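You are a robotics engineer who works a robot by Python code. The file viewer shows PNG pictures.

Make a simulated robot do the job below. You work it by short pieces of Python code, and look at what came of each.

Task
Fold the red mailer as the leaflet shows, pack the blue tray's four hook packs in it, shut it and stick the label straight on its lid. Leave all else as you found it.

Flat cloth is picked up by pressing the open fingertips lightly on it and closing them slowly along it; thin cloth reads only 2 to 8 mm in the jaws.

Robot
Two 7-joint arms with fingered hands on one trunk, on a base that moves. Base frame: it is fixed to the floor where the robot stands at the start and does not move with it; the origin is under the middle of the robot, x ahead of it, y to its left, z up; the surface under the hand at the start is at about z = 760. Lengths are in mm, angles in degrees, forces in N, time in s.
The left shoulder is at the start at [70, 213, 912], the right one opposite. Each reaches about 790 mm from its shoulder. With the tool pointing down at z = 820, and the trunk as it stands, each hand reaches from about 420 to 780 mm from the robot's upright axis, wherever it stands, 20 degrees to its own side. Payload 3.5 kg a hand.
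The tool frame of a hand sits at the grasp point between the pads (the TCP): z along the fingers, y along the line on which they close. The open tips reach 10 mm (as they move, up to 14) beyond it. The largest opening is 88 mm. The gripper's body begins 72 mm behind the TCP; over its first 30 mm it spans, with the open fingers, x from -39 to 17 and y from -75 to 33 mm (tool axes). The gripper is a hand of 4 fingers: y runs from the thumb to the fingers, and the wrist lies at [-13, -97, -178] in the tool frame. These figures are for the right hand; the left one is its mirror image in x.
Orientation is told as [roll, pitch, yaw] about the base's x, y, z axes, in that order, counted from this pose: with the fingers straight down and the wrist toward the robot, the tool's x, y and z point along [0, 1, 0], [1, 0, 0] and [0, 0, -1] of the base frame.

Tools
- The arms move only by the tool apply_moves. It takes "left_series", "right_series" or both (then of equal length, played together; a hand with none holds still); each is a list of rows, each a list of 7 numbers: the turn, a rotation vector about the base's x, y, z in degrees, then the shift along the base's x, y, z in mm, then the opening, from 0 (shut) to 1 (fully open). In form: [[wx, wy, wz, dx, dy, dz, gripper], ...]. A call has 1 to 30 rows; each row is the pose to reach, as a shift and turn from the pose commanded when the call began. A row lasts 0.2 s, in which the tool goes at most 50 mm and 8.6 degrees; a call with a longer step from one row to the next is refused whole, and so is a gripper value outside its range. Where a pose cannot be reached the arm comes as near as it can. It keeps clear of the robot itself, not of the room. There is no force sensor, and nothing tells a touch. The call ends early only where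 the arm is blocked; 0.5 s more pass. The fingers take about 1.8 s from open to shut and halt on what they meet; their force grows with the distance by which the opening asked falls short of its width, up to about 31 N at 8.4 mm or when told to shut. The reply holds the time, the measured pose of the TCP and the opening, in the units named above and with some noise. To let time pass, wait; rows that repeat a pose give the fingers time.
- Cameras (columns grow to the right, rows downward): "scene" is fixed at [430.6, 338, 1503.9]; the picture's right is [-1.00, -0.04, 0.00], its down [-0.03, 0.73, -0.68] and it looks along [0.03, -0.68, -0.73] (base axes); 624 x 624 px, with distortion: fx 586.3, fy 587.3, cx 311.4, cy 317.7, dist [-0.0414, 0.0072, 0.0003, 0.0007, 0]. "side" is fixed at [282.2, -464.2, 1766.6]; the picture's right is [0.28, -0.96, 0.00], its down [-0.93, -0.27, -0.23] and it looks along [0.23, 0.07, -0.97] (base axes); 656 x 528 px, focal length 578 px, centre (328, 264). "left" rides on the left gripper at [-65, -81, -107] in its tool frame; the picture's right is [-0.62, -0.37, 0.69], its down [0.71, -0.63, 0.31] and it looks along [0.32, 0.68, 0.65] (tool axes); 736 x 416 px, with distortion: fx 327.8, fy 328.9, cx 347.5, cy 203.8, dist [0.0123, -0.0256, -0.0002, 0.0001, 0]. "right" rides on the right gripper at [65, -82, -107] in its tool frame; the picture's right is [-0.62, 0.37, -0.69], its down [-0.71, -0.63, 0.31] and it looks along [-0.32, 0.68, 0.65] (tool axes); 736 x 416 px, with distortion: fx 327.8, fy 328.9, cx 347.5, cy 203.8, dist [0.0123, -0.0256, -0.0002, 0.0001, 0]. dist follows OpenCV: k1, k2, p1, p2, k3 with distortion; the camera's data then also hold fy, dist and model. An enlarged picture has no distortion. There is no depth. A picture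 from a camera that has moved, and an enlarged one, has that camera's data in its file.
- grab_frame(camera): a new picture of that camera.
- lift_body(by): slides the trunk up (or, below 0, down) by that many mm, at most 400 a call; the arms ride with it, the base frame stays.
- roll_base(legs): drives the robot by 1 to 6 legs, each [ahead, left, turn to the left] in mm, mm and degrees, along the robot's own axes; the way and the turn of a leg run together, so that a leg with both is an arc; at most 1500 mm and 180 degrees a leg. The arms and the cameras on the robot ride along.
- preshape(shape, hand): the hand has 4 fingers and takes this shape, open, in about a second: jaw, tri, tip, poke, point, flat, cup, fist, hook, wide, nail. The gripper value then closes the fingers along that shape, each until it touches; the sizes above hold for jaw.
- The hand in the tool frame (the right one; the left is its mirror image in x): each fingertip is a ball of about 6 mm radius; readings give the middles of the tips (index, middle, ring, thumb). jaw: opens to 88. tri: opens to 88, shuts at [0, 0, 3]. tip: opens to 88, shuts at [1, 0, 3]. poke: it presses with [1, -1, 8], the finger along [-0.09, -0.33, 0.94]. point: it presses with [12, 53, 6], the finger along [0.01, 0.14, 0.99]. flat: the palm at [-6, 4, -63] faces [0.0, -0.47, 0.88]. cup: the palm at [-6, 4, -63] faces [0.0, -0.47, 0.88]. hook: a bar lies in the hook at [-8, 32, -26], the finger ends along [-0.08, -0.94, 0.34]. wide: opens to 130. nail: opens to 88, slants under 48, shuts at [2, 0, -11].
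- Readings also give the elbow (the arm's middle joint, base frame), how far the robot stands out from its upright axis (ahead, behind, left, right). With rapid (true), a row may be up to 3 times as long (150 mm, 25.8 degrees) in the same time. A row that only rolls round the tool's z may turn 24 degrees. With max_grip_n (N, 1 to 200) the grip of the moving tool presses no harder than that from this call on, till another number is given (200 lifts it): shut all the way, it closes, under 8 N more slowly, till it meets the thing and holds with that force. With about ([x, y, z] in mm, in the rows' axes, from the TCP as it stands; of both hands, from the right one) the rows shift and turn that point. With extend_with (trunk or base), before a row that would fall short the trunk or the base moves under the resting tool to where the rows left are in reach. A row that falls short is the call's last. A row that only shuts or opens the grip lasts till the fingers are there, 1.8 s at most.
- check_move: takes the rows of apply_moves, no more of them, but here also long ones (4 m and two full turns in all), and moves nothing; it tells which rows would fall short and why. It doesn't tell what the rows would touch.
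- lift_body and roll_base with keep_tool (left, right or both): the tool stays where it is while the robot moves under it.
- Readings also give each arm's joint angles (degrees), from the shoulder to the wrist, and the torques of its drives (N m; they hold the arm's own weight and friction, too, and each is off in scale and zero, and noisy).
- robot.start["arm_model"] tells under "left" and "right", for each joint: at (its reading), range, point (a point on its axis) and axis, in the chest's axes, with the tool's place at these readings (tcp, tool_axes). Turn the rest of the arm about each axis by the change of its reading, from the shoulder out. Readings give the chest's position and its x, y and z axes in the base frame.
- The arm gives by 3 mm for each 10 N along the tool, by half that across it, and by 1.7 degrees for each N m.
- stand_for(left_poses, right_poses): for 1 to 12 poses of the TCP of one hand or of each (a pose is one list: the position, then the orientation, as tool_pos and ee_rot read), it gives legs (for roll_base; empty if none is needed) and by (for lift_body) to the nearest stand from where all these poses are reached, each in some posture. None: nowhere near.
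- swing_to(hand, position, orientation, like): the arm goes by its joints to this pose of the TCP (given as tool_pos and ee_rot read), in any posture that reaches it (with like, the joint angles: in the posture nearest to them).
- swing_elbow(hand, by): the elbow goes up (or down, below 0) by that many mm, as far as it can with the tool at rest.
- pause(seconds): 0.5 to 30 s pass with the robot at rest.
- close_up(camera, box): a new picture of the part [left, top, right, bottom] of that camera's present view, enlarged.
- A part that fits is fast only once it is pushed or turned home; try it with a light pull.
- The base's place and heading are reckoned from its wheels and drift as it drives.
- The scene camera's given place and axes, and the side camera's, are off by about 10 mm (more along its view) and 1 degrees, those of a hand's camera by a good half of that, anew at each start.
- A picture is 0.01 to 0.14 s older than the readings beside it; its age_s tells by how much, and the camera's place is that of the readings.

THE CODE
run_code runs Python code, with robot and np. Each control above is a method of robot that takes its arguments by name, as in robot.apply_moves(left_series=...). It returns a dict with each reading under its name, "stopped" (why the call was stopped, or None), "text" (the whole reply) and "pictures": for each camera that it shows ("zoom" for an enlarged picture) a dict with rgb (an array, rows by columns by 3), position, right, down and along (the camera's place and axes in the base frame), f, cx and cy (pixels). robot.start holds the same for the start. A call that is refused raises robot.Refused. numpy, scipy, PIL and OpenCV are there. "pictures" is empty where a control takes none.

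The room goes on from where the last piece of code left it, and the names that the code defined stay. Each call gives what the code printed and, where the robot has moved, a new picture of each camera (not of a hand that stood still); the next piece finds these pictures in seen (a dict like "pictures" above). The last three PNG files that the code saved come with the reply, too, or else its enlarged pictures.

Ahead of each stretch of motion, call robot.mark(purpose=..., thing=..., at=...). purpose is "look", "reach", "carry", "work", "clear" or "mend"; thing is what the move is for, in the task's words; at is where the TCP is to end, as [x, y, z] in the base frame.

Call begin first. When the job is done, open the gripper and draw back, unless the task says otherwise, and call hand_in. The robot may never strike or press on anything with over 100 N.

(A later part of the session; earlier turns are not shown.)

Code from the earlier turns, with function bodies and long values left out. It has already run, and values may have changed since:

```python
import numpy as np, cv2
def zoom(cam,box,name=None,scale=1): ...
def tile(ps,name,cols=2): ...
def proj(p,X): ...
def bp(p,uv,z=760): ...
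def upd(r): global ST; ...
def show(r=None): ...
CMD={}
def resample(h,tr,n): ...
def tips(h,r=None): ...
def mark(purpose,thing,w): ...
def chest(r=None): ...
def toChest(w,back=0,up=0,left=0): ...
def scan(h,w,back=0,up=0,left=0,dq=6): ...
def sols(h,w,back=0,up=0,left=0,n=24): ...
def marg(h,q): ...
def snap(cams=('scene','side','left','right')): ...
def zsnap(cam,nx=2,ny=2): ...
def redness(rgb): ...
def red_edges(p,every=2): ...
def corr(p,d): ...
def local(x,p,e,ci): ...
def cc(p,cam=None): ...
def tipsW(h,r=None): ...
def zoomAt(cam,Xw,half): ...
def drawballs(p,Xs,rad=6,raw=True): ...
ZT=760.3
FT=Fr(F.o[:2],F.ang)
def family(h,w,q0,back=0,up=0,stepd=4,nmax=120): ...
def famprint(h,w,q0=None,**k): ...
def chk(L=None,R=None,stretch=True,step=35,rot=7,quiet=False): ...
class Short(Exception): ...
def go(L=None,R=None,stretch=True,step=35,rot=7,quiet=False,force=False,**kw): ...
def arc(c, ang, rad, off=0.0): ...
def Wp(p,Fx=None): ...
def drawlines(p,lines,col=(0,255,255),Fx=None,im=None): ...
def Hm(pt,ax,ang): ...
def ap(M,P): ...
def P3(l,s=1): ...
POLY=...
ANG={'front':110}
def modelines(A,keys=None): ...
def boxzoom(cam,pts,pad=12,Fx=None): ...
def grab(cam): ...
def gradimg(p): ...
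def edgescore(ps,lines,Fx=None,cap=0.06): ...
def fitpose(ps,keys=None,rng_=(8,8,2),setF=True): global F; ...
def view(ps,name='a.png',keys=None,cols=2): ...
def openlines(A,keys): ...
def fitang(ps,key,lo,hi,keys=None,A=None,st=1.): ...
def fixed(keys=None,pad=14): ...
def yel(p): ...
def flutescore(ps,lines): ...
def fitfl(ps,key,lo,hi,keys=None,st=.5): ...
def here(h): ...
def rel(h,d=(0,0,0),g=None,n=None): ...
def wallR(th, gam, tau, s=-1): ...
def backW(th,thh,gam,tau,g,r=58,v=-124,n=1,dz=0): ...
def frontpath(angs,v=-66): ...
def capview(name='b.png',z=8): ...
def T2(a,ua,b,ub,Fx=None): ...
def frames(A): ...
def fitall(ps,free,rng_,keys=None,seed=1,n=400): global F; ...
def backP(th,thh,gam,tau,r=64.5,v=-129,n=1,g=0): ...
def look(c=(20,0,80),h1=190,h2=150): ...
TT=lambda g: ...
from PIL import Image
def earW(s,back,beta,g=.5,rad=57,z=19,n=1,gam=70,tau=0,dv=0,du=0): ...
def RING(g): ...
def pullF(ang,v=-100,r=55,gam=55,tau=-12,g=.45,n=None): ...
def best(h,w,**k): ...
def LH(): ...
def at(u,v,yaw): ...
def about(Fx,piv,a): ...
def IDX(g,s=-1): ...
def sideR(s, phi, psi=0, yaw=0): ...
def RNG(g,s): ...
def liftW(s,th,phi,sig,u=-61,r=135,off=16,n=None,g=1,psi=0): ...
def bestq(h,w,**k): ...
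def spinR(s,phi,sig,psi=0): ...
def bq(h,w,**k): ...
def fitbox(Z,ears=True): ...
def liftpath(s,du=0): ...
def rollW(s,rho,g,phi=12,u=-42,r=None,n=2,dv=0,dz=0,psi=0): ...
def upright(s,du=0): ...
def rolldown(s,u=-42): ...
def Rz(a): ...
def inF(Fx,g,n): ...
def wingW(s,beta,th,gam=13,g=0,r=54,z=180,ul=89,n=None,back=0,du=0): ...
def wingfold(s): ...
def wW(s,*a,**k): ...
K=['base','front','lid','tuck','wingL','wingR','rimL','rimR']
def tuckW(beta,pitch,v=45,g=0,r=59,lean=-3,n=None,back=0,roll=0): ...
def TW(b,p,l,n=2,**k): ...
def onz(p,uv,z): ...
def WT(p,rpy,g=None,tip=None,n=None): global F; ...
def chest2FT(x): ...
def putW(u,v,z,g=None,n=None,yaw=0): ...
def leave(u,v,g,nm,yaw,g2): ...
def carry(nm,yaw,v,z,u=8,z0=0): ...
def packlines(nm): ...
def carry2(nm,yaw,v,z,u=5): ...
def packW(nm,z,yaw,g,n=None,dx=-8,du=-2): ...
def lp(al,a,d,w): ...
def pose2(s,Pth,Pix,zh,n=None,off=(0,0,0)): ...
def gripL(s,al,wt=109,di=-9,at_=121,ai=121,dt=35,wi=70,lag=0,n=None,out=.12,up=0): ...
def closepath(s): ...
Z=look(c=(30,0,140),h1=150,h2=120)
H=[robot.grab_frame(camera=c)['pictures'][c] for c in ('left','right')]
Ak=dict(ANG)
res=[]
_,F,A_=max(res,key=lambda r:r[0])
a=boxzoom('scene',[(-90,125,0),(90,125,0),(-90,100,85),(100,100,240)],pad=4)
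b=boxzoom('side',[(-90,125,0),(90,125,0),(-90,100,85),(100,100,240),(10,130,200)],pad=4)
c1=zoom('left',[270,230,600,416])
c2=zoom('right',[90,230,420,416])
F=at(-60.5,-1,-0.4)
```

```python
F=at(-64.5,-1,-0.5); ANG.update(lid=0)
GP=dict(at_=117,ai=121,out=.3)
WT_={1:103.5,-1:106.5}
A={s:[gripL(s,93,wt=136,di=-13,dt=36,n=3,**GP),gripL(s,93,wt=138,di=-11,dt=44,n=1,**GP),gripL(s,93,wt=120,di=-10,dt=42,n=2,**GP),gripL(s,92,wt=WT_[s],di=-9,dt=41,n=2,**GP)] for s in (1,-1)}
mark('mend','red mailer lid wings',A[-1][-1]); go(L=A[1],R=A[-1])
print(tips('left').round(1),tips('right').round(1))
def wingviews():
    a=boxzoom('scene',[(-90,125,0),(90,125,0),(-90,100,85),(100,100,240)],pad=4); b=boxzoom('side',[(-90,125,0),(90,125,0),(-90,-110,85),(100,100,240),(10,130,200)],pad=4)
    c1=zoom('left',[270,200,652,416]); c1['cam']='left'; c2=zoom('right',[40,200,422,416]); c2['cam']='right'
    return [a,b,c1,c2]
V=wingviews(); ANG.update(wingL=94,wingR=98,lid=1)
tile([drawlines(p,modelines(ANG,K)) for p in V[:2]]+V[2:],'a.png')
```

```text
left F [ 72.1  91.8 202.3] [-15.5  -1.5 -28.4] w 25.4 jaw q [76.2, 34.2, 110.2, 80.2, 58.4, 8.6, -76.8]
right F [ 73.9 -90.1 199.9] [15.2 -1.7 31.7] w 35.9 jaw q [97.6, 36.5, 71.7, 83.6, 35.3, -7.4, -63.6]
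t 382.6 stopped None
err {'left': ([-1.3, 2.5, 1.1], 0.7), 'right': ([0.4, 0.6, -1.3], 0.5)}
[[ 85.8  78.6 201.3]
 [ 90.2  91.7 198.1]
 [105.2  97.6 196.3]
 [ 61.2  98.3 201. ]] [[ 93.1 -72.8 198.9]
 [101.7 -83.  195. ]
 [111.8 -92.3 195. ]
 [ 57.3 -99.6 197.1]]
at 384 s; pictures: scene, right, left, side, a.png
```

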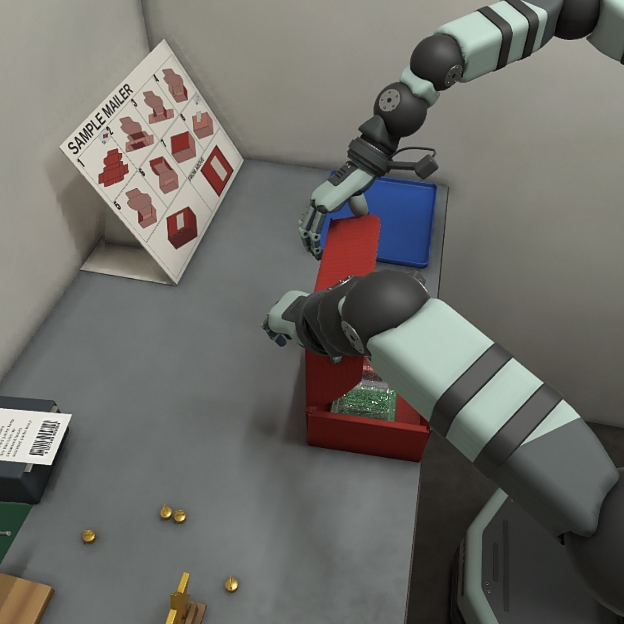

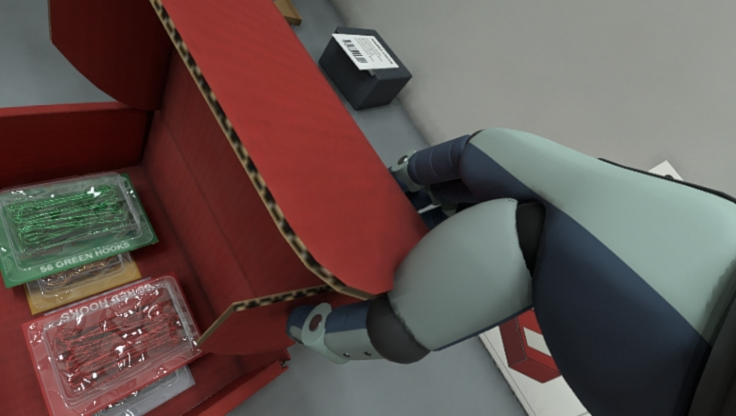

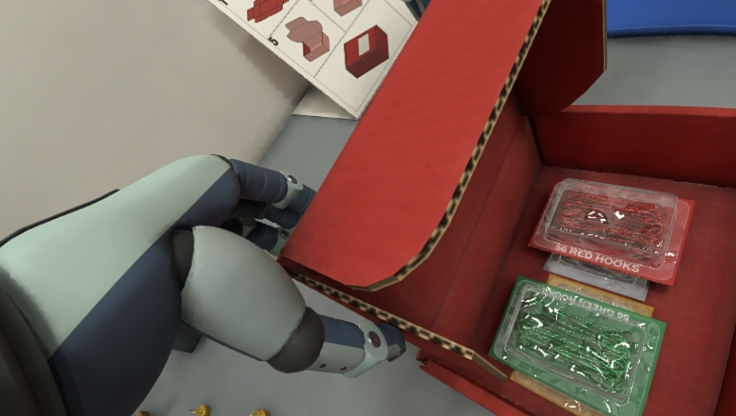

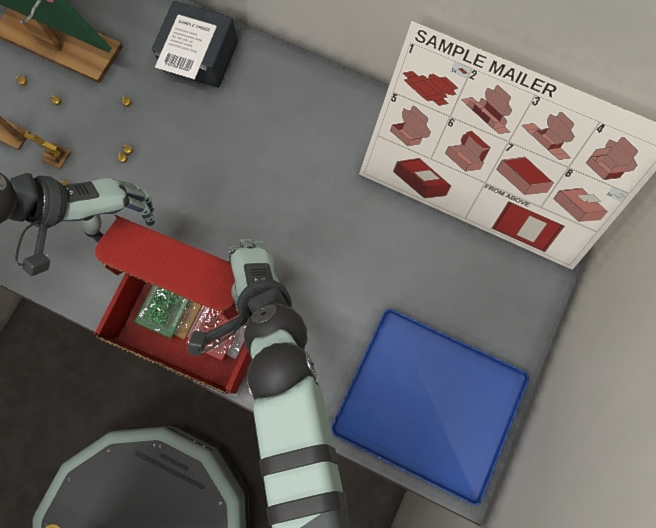

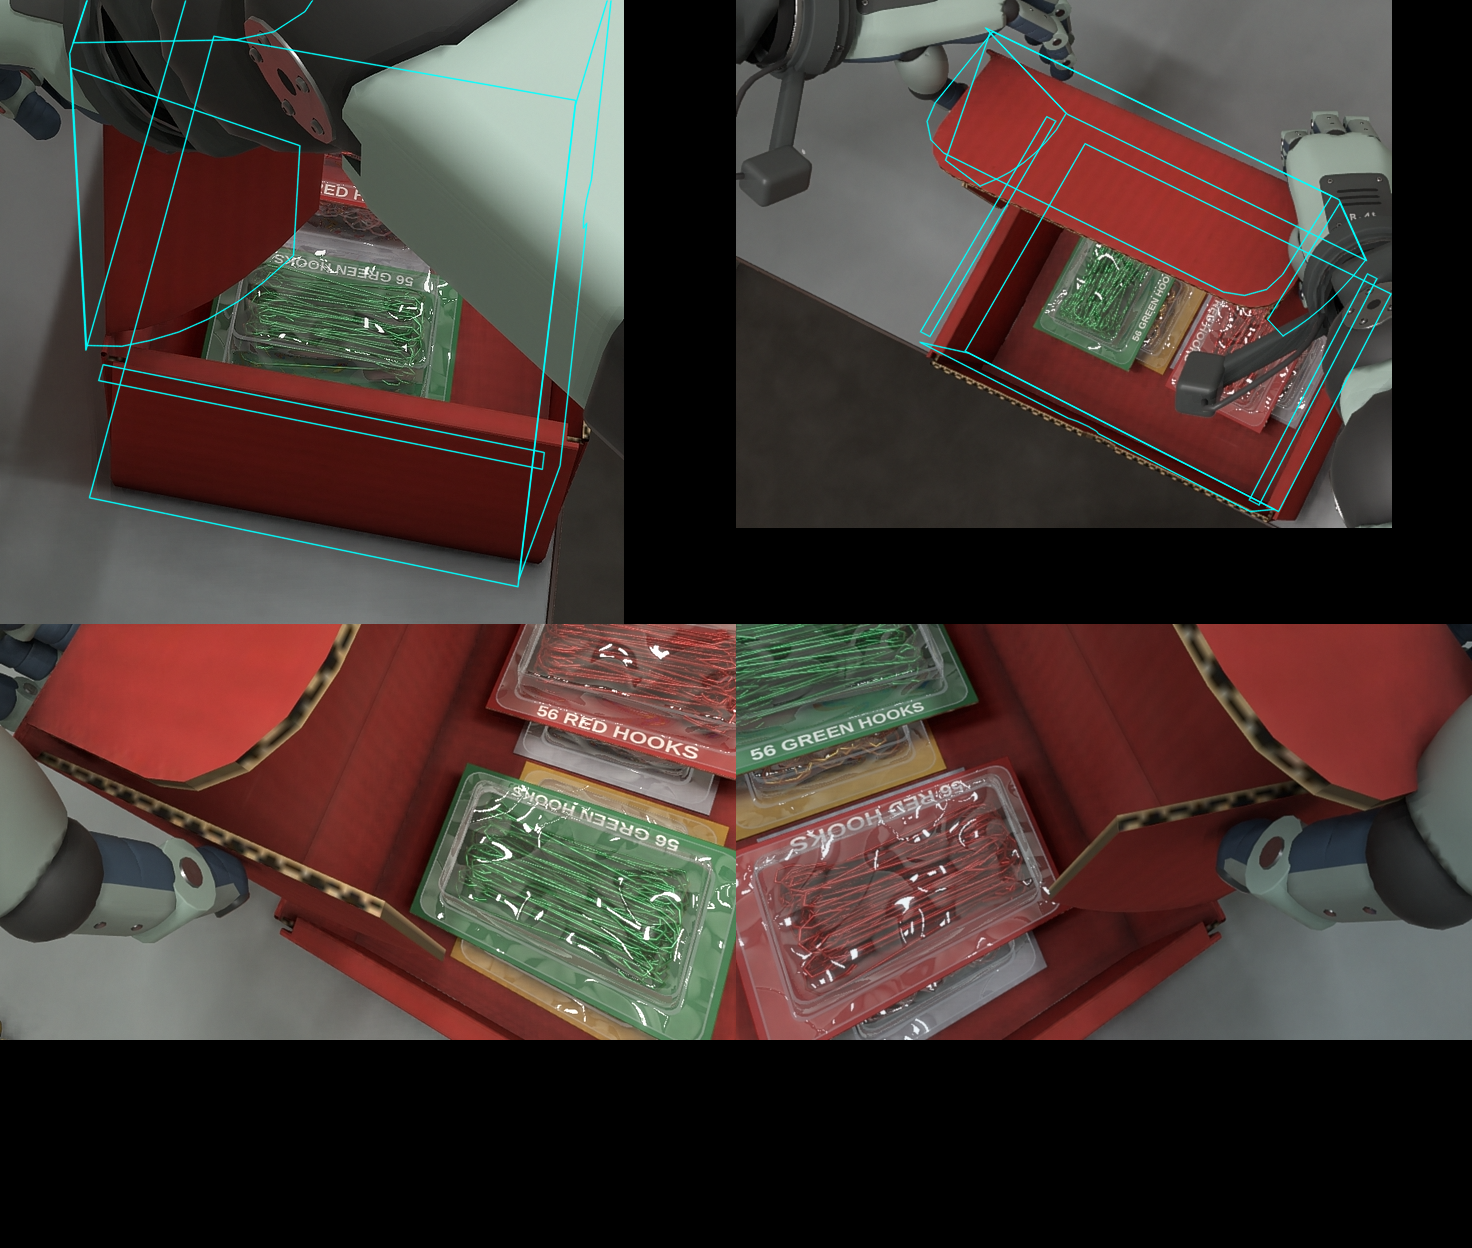

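```python
print(FT.l(F.o)[:2], F.ang-FT.ang)
show()
Z=look((20,0,90),190,150)
F=at(-73,-8,1)
view(Z,'a.png',keys=K)
tile(Z,'b.png')
print([z['rgb'].shape for z in Z])
print(POLY)
```

```text
[-64.5  -1. ] -0.5
left F [ 72.1  91.8 202.3] [-15.5  -1.5 -28.4] w 25.4 jaw q [76.2, 34.2, 110.2, 80.2, 58.4, 8.6, -76.8]
right F [ 73.9 -90.1 199.9] [15.2 -1.7 31.7] w 35.9 jaw q [97.6, 36.5, 71.7, 83.6, 35.3, -7.4, -63.6]
t 382.6 stopped None
[(624, 624, 3), (528, 656, 3)]
{'base': [(-79.5, -118.5, 0.9), (-79.5, 118.5, 0.9), (79.5, 118.5, 0.9), (79.5, -118.5, 0.9)], 'front': [(-79.5, -115.5, 0.9), (-158, -115.5, 0.9), (-158, -10.5, 0.9), (-150.5, -7, 0.9), (-147.5, 0, 0.9), (-150.5, 7, 0.9), (-158, 10.5, 0.9), (-158, 115.5, 0.9), (-79.5, 115.5, 0.9)], 'back': [(79.5, -115.5, 0.9), (158.8, -115.5, 0.9), (158.8, 115.5, 0.9), (79.5, 115.5, 0.9)], 'lid': [(158.8, -107.5, 0.9), (313, -107.5, 0.9), (313, 107.5, 0.9), (158.8, 107.5, 0.9)], 'tuck': [(313, -103, 0.9), (364, -103, 0.9), (375, -100, 0.9), (383, -92, 0.9), (386.3, -82, 0.9), (386.3, 82, 0.9), (383, 92, 0.9), (375, 100, 0.9), (364, 103, 0.9), (313, 103, 0.9)], 'feL': [(-156.2, 115, 0.9), (-152.7, 164, 0.9), (-139.7, 190.3, 0.9), (-86.2, 190.3, 0.9), (-82.3, 186, 0.9), (-82.3, 115, 0.9)], 'beL': [(156.2, 115, 0.9), (152.7, 164, 0.9), (139.7, 190.3, 0.9), (86.2, 190.3, 0.9), (82.3, 186, 0.9), (82.3, 115, 0.9)], 'wingL': [(306.3, 107.5, 0.9), (281.3, 177.5, 0.9), (225.8, 177.5, 0.9), (209.3, 168, 0.9), (197.3, 160, 0.9), (185.3, 150, 0.9), (175.8, 140, 0.9), (168.8, 130, 0.9), (163.3, 120, 0.9), (161.3, 107.5, 0.9)], 'sideL': [(80.7, 118.5, 0.9), (80.7, 197.3, 0.9), (-80.7, 197.3, 0.9), (-80.7, 118.5, 0.9)], 'rimL': [(76.5, 197.3, 0.9), (76.5, 204, 0.9), (-76.5, 204, 0.9), (-76.5, 197.3, 0.9)], 'rollL': [(76.3, 204, 0.9), (73.3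, 281.5, 0.9), (57, 281.5, 0.9), (55, 284, 0.9), (28, 284, 0.9), (26, 281.5, 0.9), (-26, 281.5, 0.9), (-28, 284, 0.9), (-55, 284, 0.9), (-57, 281.5, 0.9), (-73.3, 281.5, 0.9), (-76.3, 204, 0.9)], 'feR': [(-156.2, -115, 0.9), (-152.7, -164, 0.9), (-139.7, -190.3, 0.9), (-86.2, -190.3, 0.9), (-82.3, -186, 0.9), (-82.3, -115, 0.9)], 'beR': [(156.2, -115, 0.9), (152.7, -164, 0.9), (139.7, -190.3, 0.9), (86.2, -190.3, 0.9), (82.3, -186, 0.9), (82.3, -115, 0.9)], 'wingR': [(306.3, -107.5, 0.9), (281.3, -177.5, 0.9), (225.8, -177.5, 0.9), (209.3, -168, 0.9), (197.3, -160, 0.9), (185.3, -150, 0.9), (175.8, -140, 0.9), (168.8, -130, 0.9), (163.3, -120, 0.9), (161.3, -107.5, 0.9)], 'sideR': [(80.7, -118.5, 0.9), (80.7, -197.3, 0.9), (-80.7, -197.3, 0.9), (-80.7, -118.5, 0.9)], 'rimR': [(76.5, -197.3, 0.9), (76.5, -204, 0.9), (-76.5, -204, 0.9), (-76.5, -197.3, 0.9)], 'rollR': [(76.3, -204, 0.9), (73.3, -281.5, 0.9), (57, -281.5, 0.9), (55, -284, 0.9), (28, -284, 0.9), (26, -281.5, 0.9), (-26, -281.5, 0.9), (-28, -284, 0.9), (-55, -284, 0.9), (-57, -281.5, 0.9), (-73.3, -281.5, 0.9), (-76.3, -204, 0.9)]}
at 384 s; pictures: a.png, b.png
```

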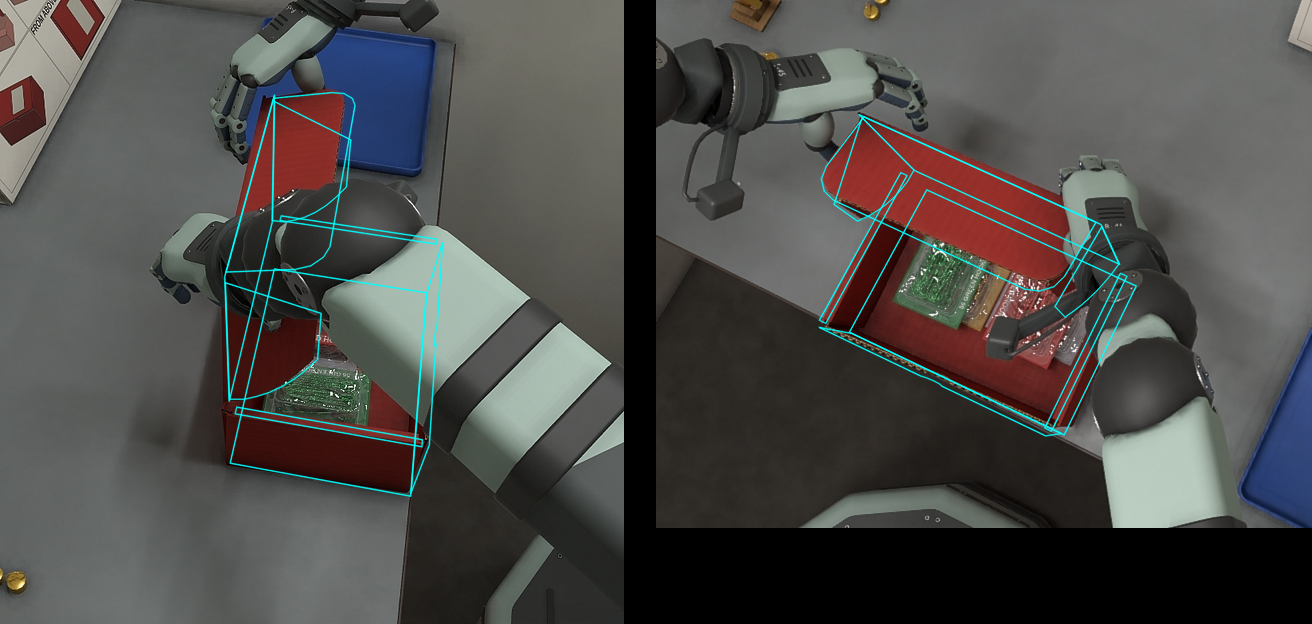

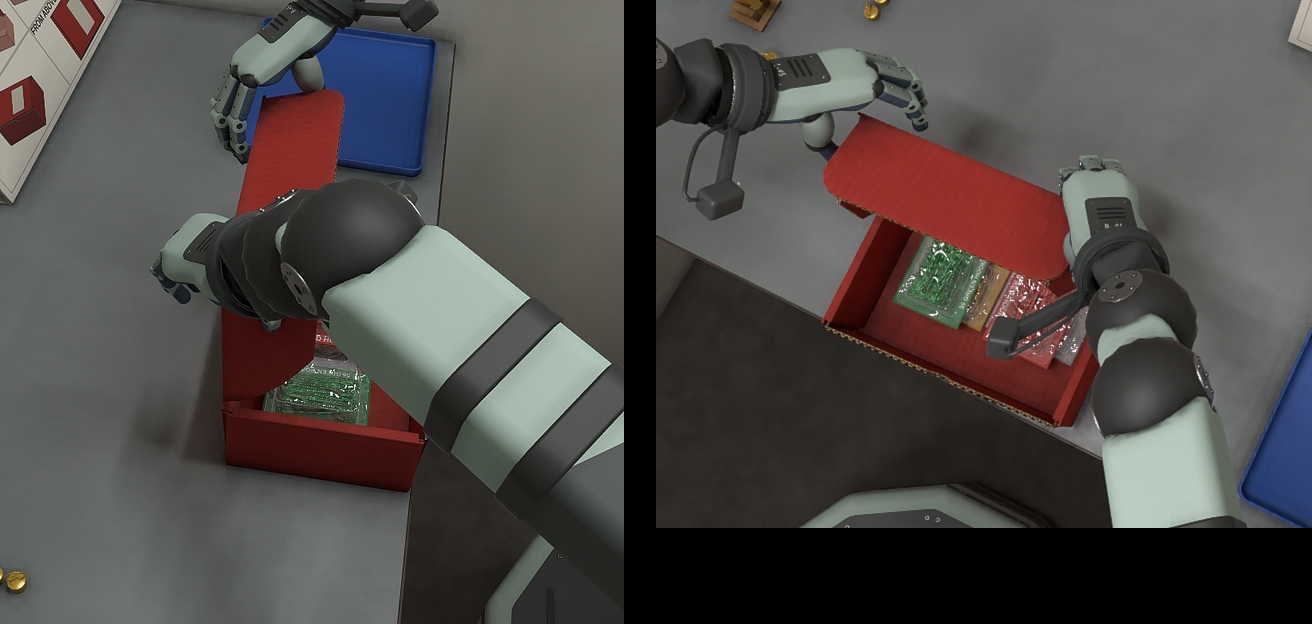

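```python
a=boxzoom('scene',[(-90,125,0),(90,125,0),(-90,110,85),(90,110,85)],pad=6)
b=boxzoom('side',[(-90,125,85),(-90,-125,85),(20,125,85),(-90,125,0)],pad=6)
Zc=[a,b]
Image.fromarray(np.hstack([np.pad(drawlines(z,modelines(ANG,['base','front','rimL','rimR','sideL'])),((0,700-z['rgb'].shape[0]),(0,0),(0,0))) for z in Zc])).save('a.png')
Image.fromarray(a['rgb']).resize((a['rgb'].shape[1]*2,a['rgb'].shape[0]*2),Image.LANCZOS).save('b.png')
Image.fromarray(b['rgb']).resize((b['rgb'].shape[1]*2,b['rgb'].shape[0]*2),Image.LANCZOS).save('c.png')
print([z['rgb'].shape for z in Zc])
```

```text
[(624, 624, 3), (528, 656, 3)]
at 384 s; pictures: a.png, b.png, c.png
```

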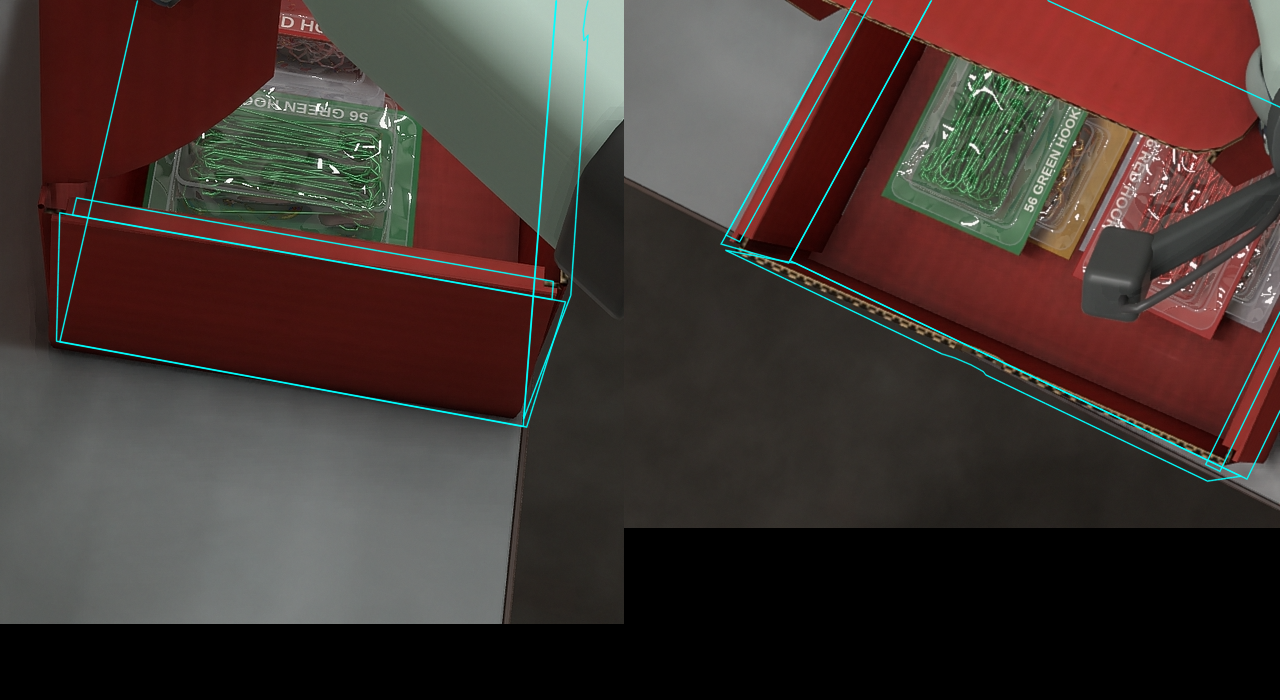

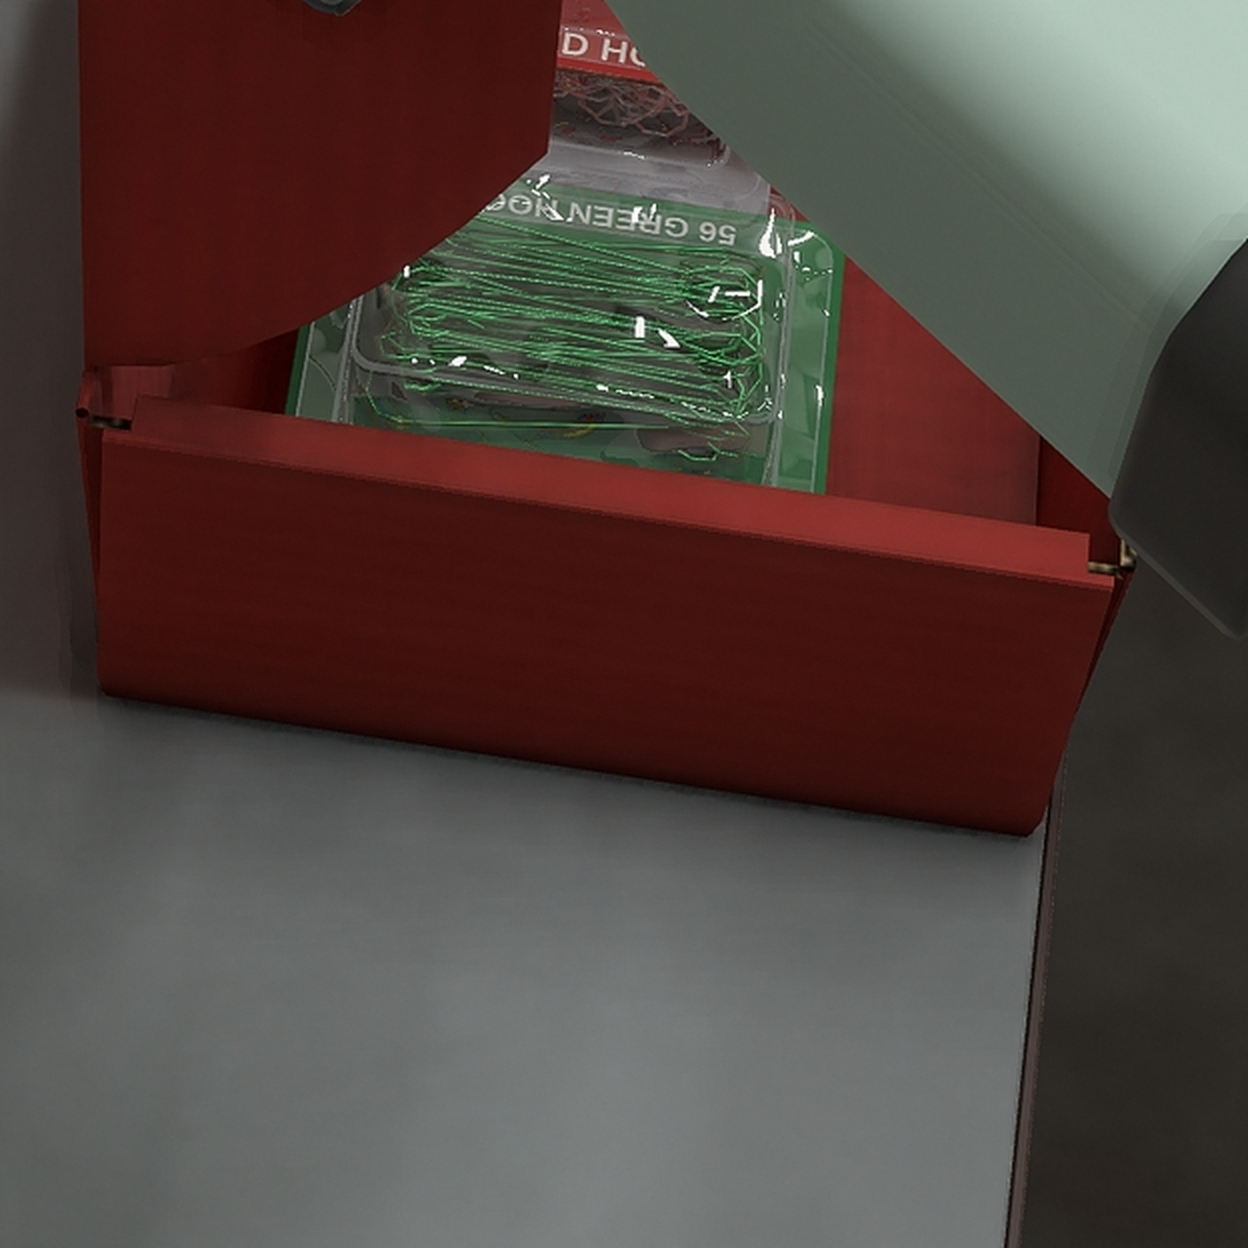

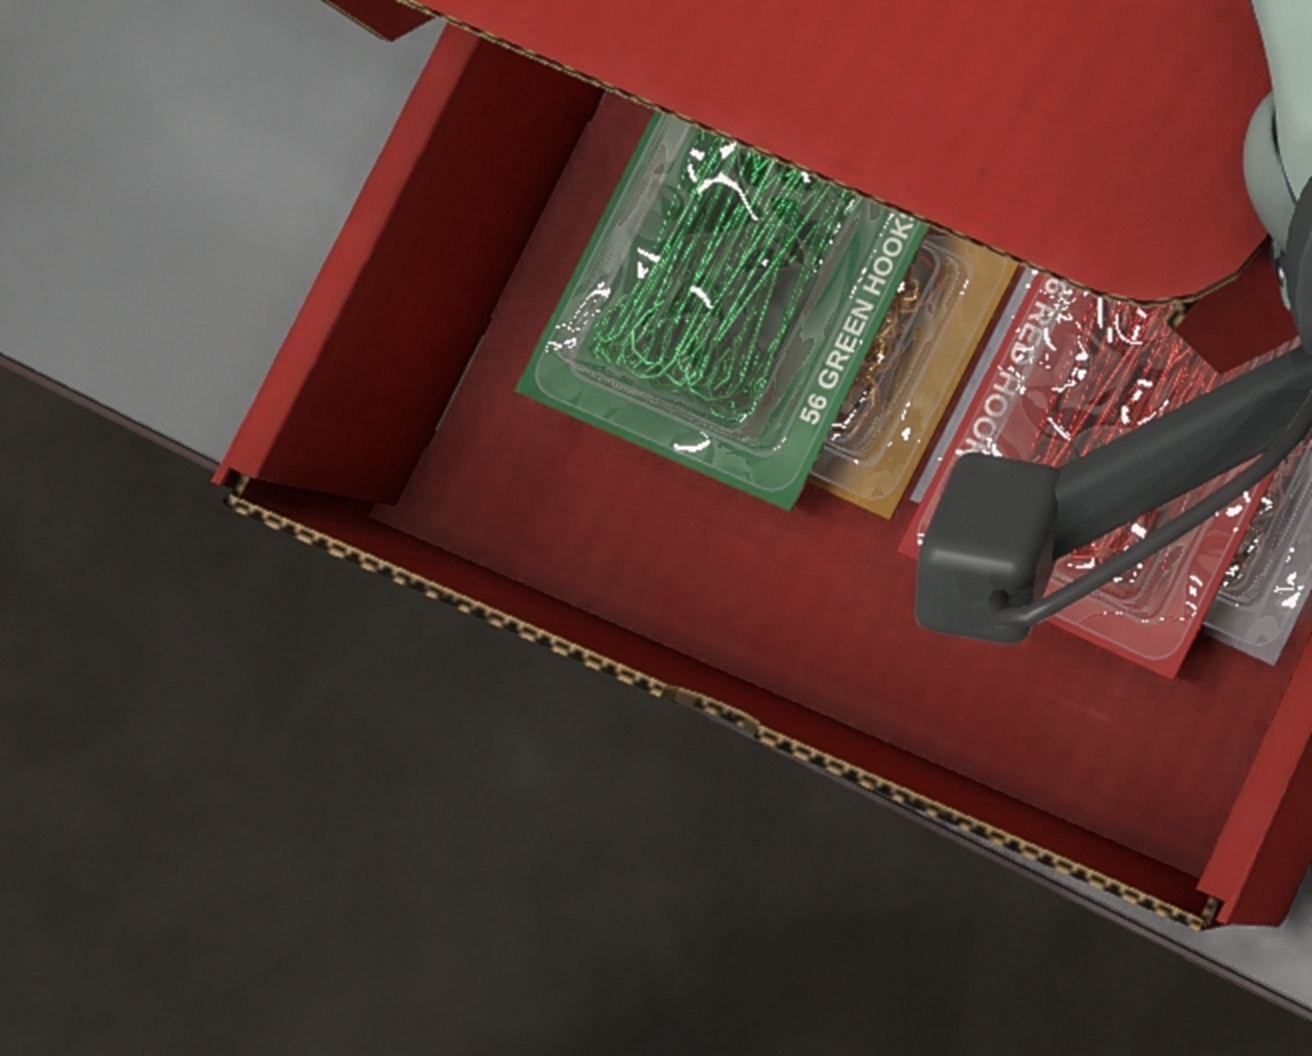

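```python
def B(p,uv,z): return FT.l(bp(cc(p),np.array(uv,float)/2,ZT+z))[:2].round(1)
print('bottom back',B(a,(102,692),1.5),'bottom front',B(a,(1034,835),1.5))
print('rim inner back',B(a,(138,397),80),'rim inner front',B(a,(1088,535),80))
print('rim outer back',B(a,(104,440),79),'rim outer front',B(a,(1112,588),79))
print('side: L rim inner front',B(b,(258,476),80),'R rim inner front',B(b,(1200,886),80))
print('side: L rim outer front',B(b,(213,483),79),'R rim outer front',B(b,(1236,924),79))
print('front top L',B(b,(232,500),79),'R',B(b,(1203,925),79), 'bottom R', B(b,(1278,925),1.5))
X1=T2 if False else None
```

```text
bottom back [  6.8 114.7] bottom front [-152.4  106.7]
rim inner back [  3.6 106.2] rim inner front [-148.3   98.3]
rim outer back [  7.4 114.8] rim outer front [-152.9  106.5]
side: L rim inner front [-147.7   97.7] R rim inner front [-136.5 -124.3]
side: L rim outer front [-153.2  106. ] R rim outer front [-140.2 -134.5]
front top L [-154.6  100.5] R [-143.4 -128.4] bottom R [-140.9 -131.4]
at 384 s; pictures: none, as the robot has not moved
```

```python
F=at(-66.3,-9.3,2.9)
V=wingviews()
tile([drawlines(p,modelines(ANG,K)) for p in V],'a.png')
tile(V,'b.png')
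show()
for h in ('left','right'): print(h, np.round(tips(h),1) if tips(h) is not None else None)
Z=look((20,0,90),190,150)
view(Z,'c.png',keys=K)
```

```text
left F [ 79.6  95.6 202.3] [-15.5  -1.5 -31.8] w 25.4 jaw q [76.2, 34.2, 110.2, 80.2, 58.4, 8.6, -76.8]
right F [ 70.7 -86.1 199.9] [15.2 -1.7 28.3] w 35.9 jaw q [97.6, 36.5, 71.7, 83.6, 35.3, -7.4, -63.6]
t 382.6 stopped None
left [[ 92.5  81.6 201.3]
 [ 97.7  94.4 198.1]
 [113.   99.4 196.3]
 [ 69.1 102.7 201. ]]
right [[ 90.9 -70.  198.9]
 [ 98.8 -80.7 195. ]
 [108.3 -90.5 195. ]
 [ 53.5 -94.6 197.1]]
at 384 s; pictures: a.png, b.png, c.png
```

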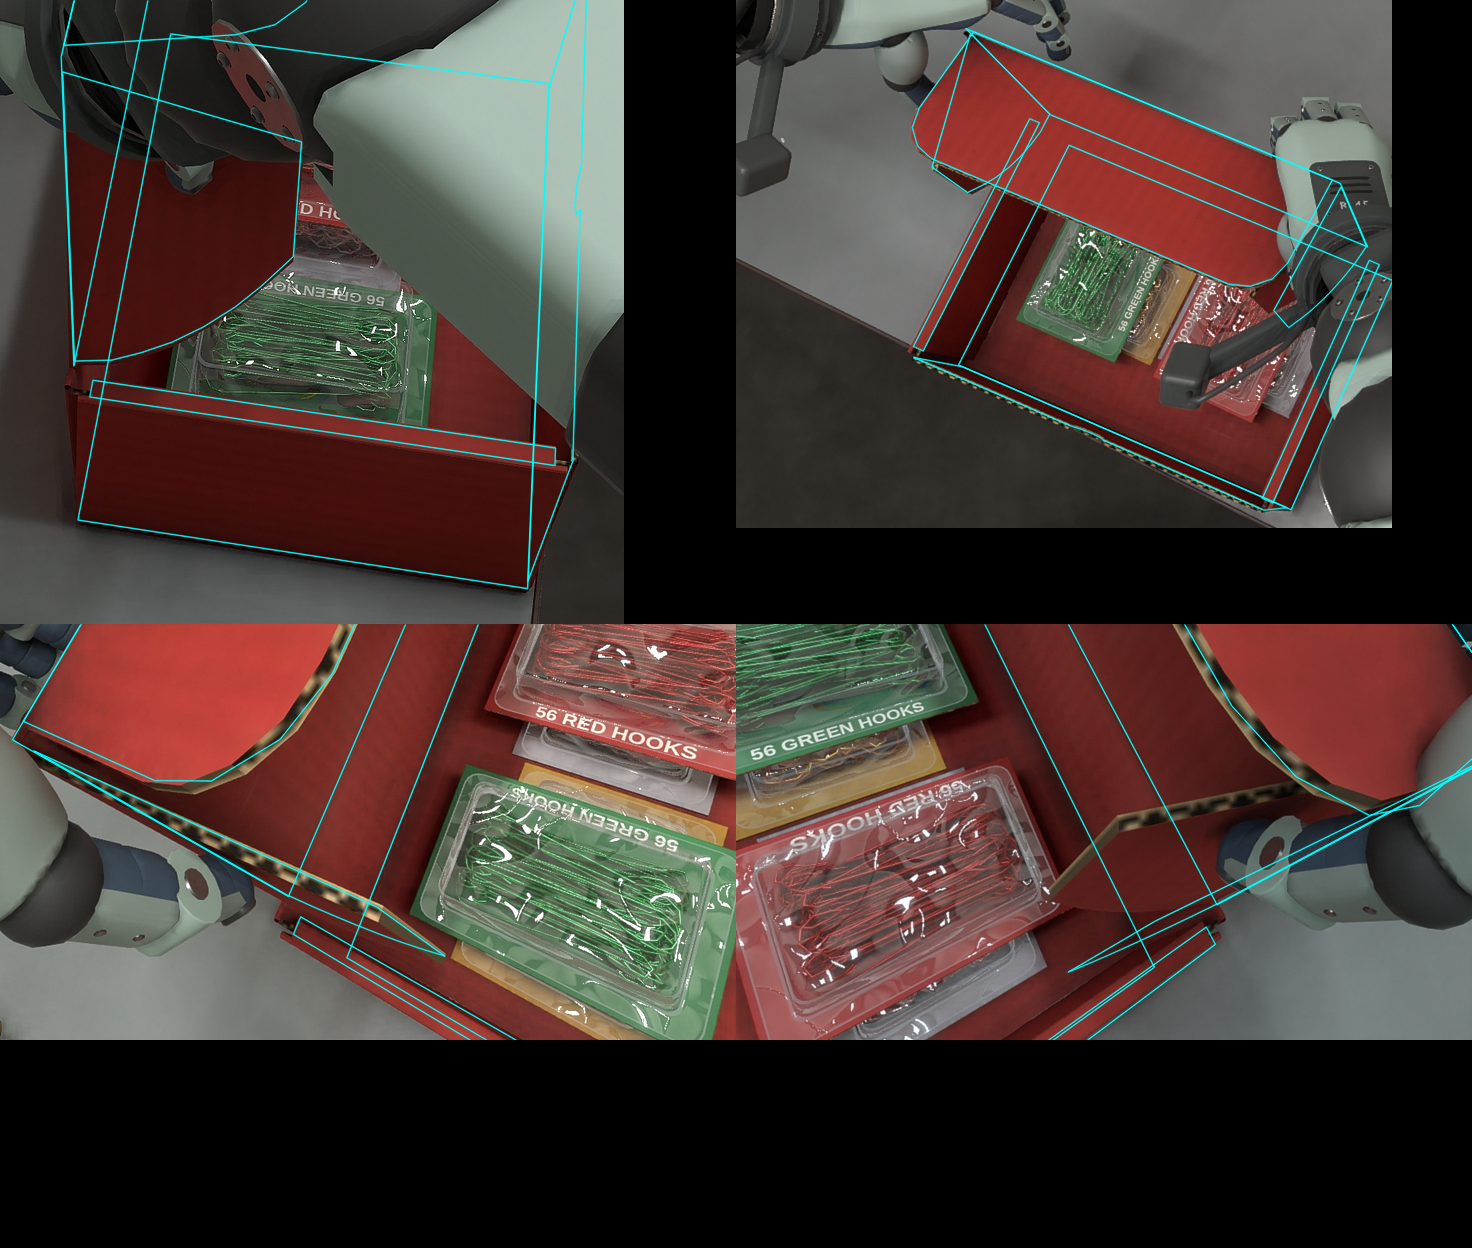

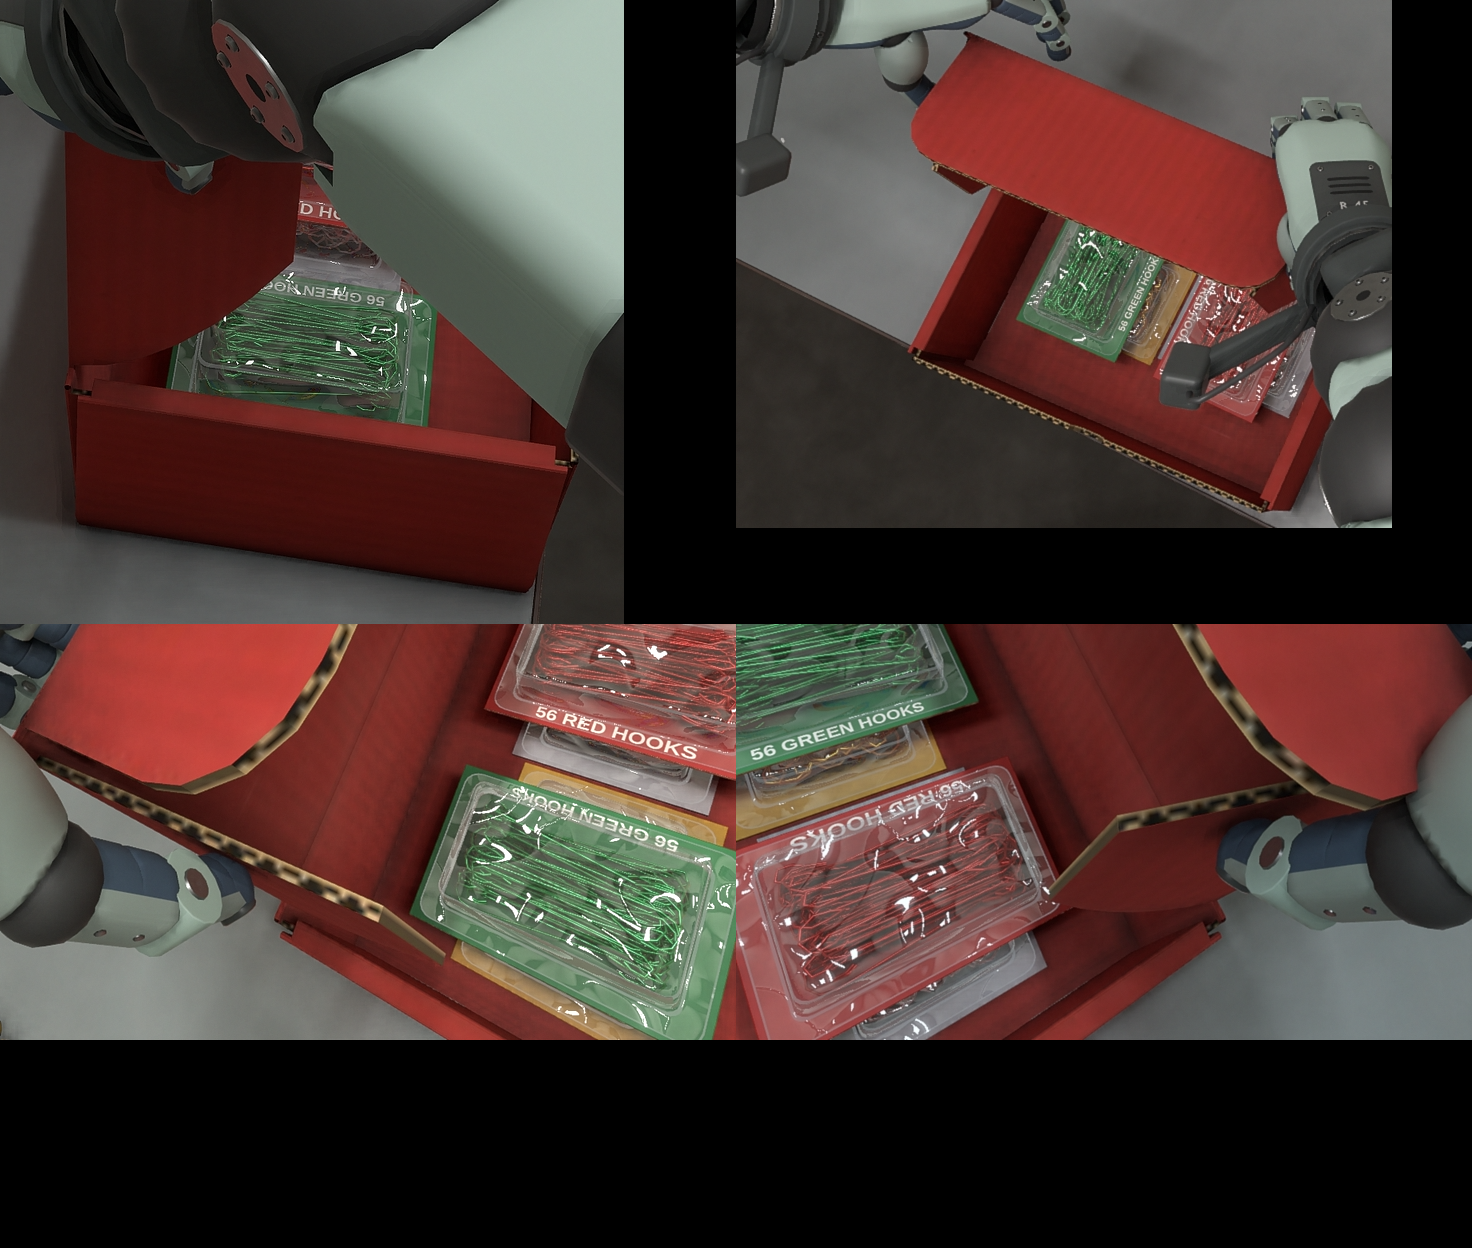

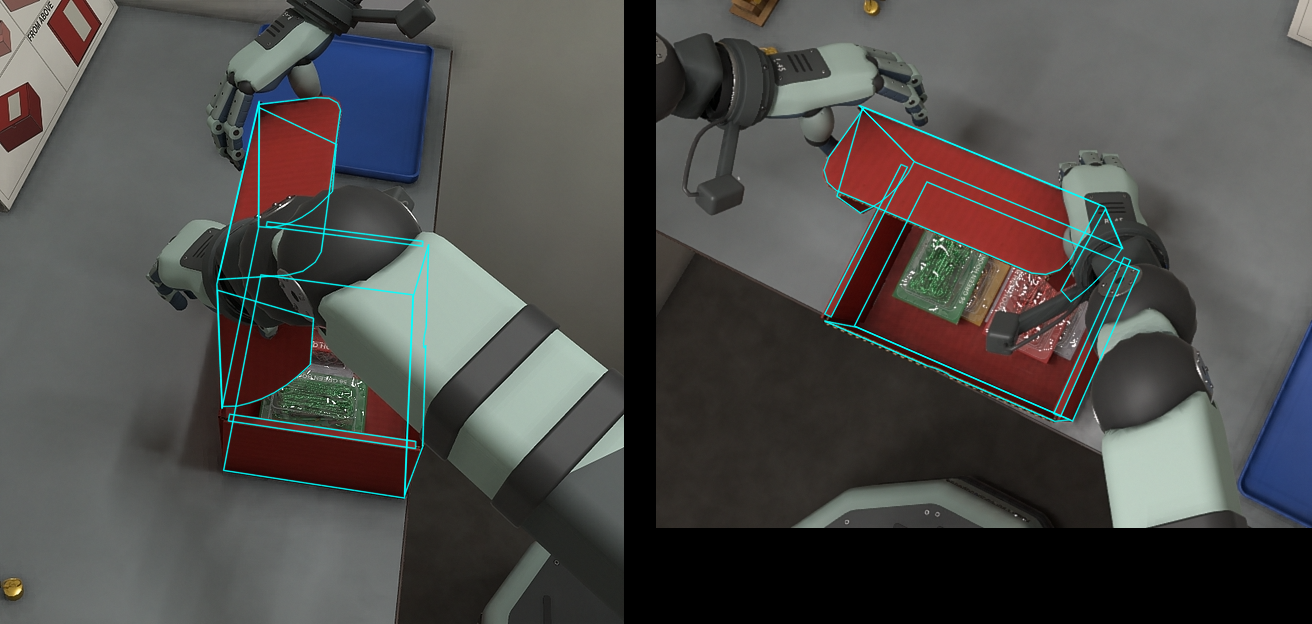

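```python
for h in CMD: print(h, (F.l(CMD[h][0])-[0,0,ZT]).round(1), CMD[h][2])
a=boxzoom('side',[(70,125,200),(130,60,190),(130,125,240),(20,125,200)],pad=10)
b=boxzoom('scene',[(60,-125,200),(130,-60,190),(130,-125,260),(20,-125,200)],pad=10)
c=robot.grab_frame(camera='left')['pictures']['left']; c['cam']='left'
d=robot.grab_frame(camera='right')['pictures']['right']; d['cam']='right'
def db(p,h):
    im=drawlines(p,modelines(ANG,['lid'])); q=cc(p)
    for t in tips(h):
        X=Wp(t); uv=proj(q,X); r=6*q['f']/((X-q['position'])@q['along'])
        cv2.circle(im,tuple(np.round(uv).astype(int)),int(r),(255,255,0),1,cv2.LINE_AA)
    return im
tile([db(a,'left'),db(b,'right'),db(c,'left'),db(d,'right')],'a.png')
```

```text
left [ 80.8  93.  201.2] 0.5409317799891689
right [ 70.2 -86.8 201.2] 0.5605039540284928
at 384 s; pictures: a.png
```

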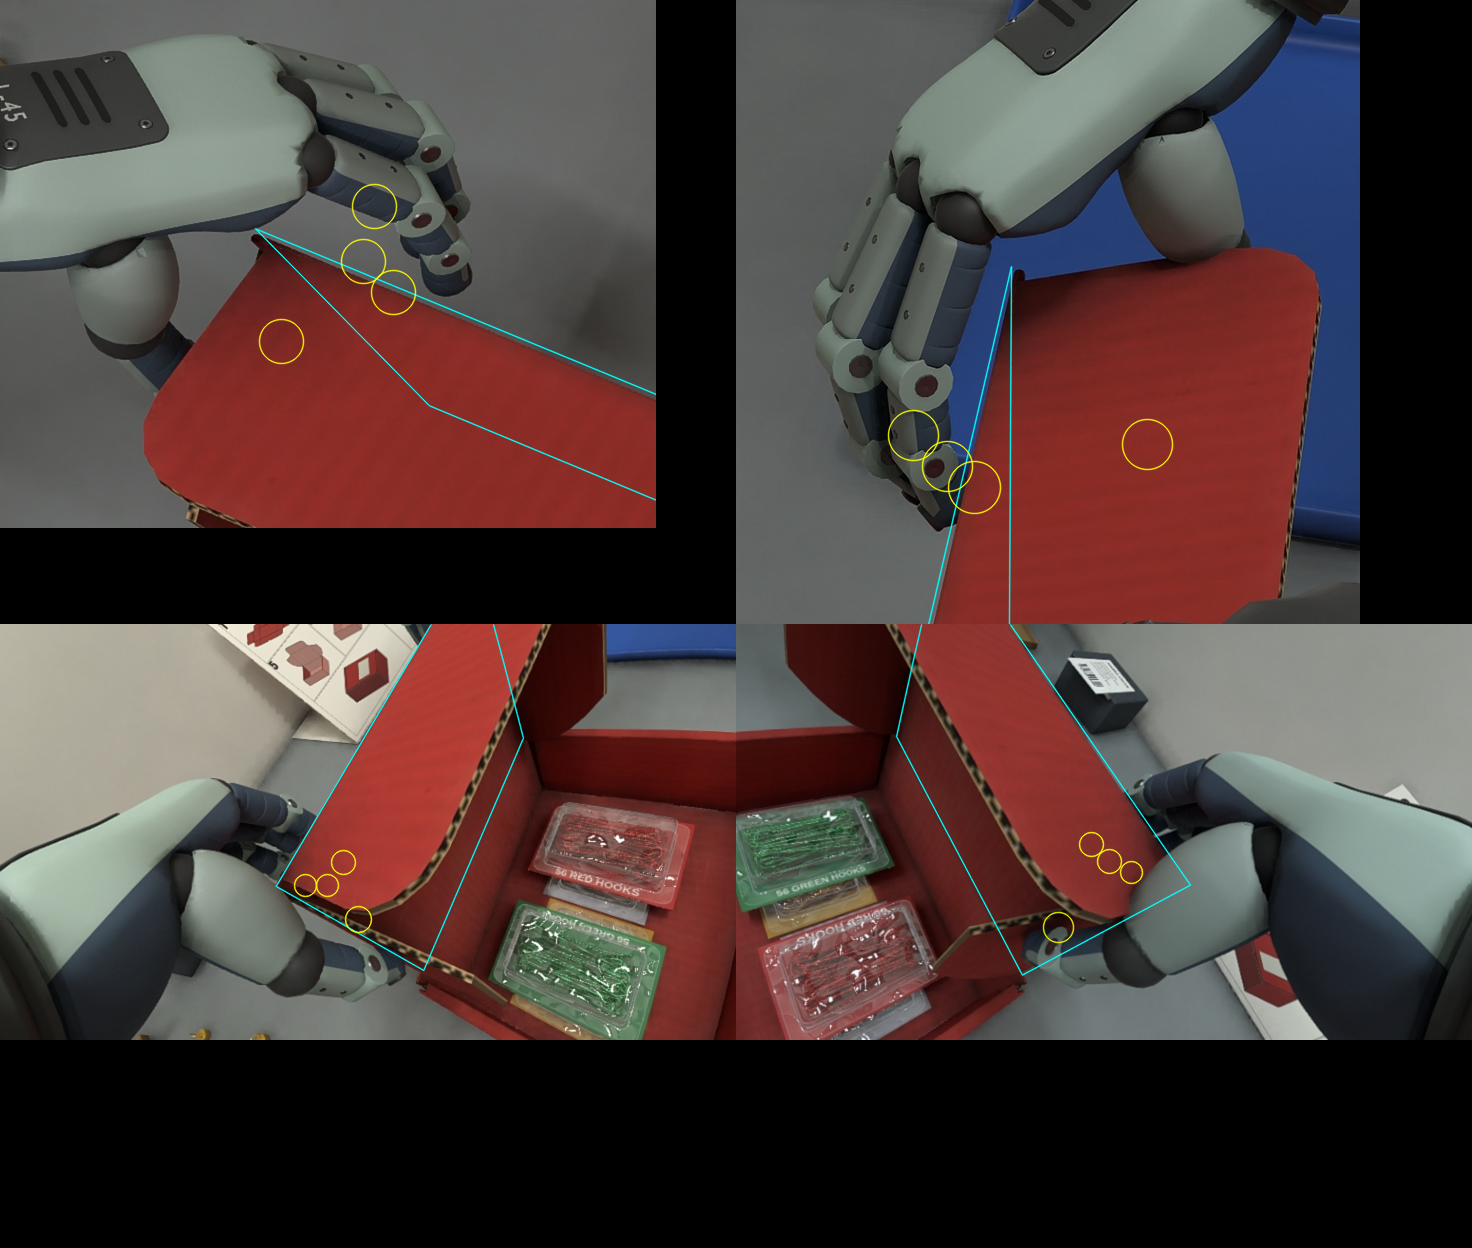

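```python
r=robot.grab_frame(camera='left')
print(r['text'][:1500]); print(list(r.keys()))
```

```text
taken
['stopped', 'text', 'taken', 'pictures']
at 384 s; pictures: none, as the robot has not moved
```

```python
r=upd(robot.pause(seconds=0.5)); show()
for h in ('left','right'): print(h, np.round(tips(h),1))
print(r['text'][:2500])
```

```text
left F [ 79.5  93.3 200.9] [-15.5  -1.6 -32.3] w 49.4 jaw q [76.2, 33.9, 110.1, 79.9, 58.3, 8.1, -77.3]
right F [ 70.7 -84.2 200.5] [15.3 -1.6 28. ] w 47.6 jaw q [97.7, 36.2, 71.7, 83.6, 35.4, -7.2, -63.1]
t 384.4 stopped None
left [[100.8  73.3 198.7]
 [109.4  83.5 196.5]
 [116.8  95.7 194.5]
 [ 49.4 109.9 198.7]]
right [[ 95.4 -64.2 200. ]
 [101.6 -76.3 196.2]
 [108.3 -88.8 195.5]
 [ 43.9 -98.4 197.5]]
t: 384.4
left_tool_pos: [436.8, -117.7, 961.2]
left_ee_rot: [-15.5, -1.6, -38.4]
left_width: 49.4
left_shape: jaw
left_fingertips: [[-4.5, 28.7, 4.4], [8.8, 30.4, 3.0], [23.1, 30.1, 1.1], [-1.6, -34.3, 1.7]]
left_joint angles: [76.2, 33.9, 110.1, 79.9, 58.3, 8.1, -77.3]
left_joint torques: [16.27, 0.29, 5.86, 2.03, -1.33, -0.14, 0.06]
left_elbow: [214.8, 199.2, 1149.0]
right_tool_pos: [409.1, -293.3, 960.8]
right_ee_rot: [15.3, -1.6, 21.9]
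right_width: 47.6
right_shape: jaw
right_fingertips: [[5.5, 31.2, 2.9], [-8.6, 30.9, 3.0], [-22.5, 30.9, -0.1], [-0.5, -30.4, 2.1]]
right_joint angles: [97.7, 36.2, 71.7, 83.6, 35.4, -7.2, -63.1]
right_joint torques: [16.36, -2.28, 4.75, -1.3, -1.37, -0.32, -0.11]
right_elbow: [97.1, -513.6, 1228.9]
trunk travel left (down, up): [-768.0, 72.0]
robot x, y, heading: [-164.0, -104.6, -9.3]
stands out: [659.0, 265.0, 430.0, 439.0]
chest position: [-158.5, -104.1, 1202.9]
chest axes: [[0.9871, -0.1599, -0.0039], [0.1599, 0.9871, 0.0001], [0.0038, -0.0007, 1.0]]
at 385 s; pictures: scene, side
```

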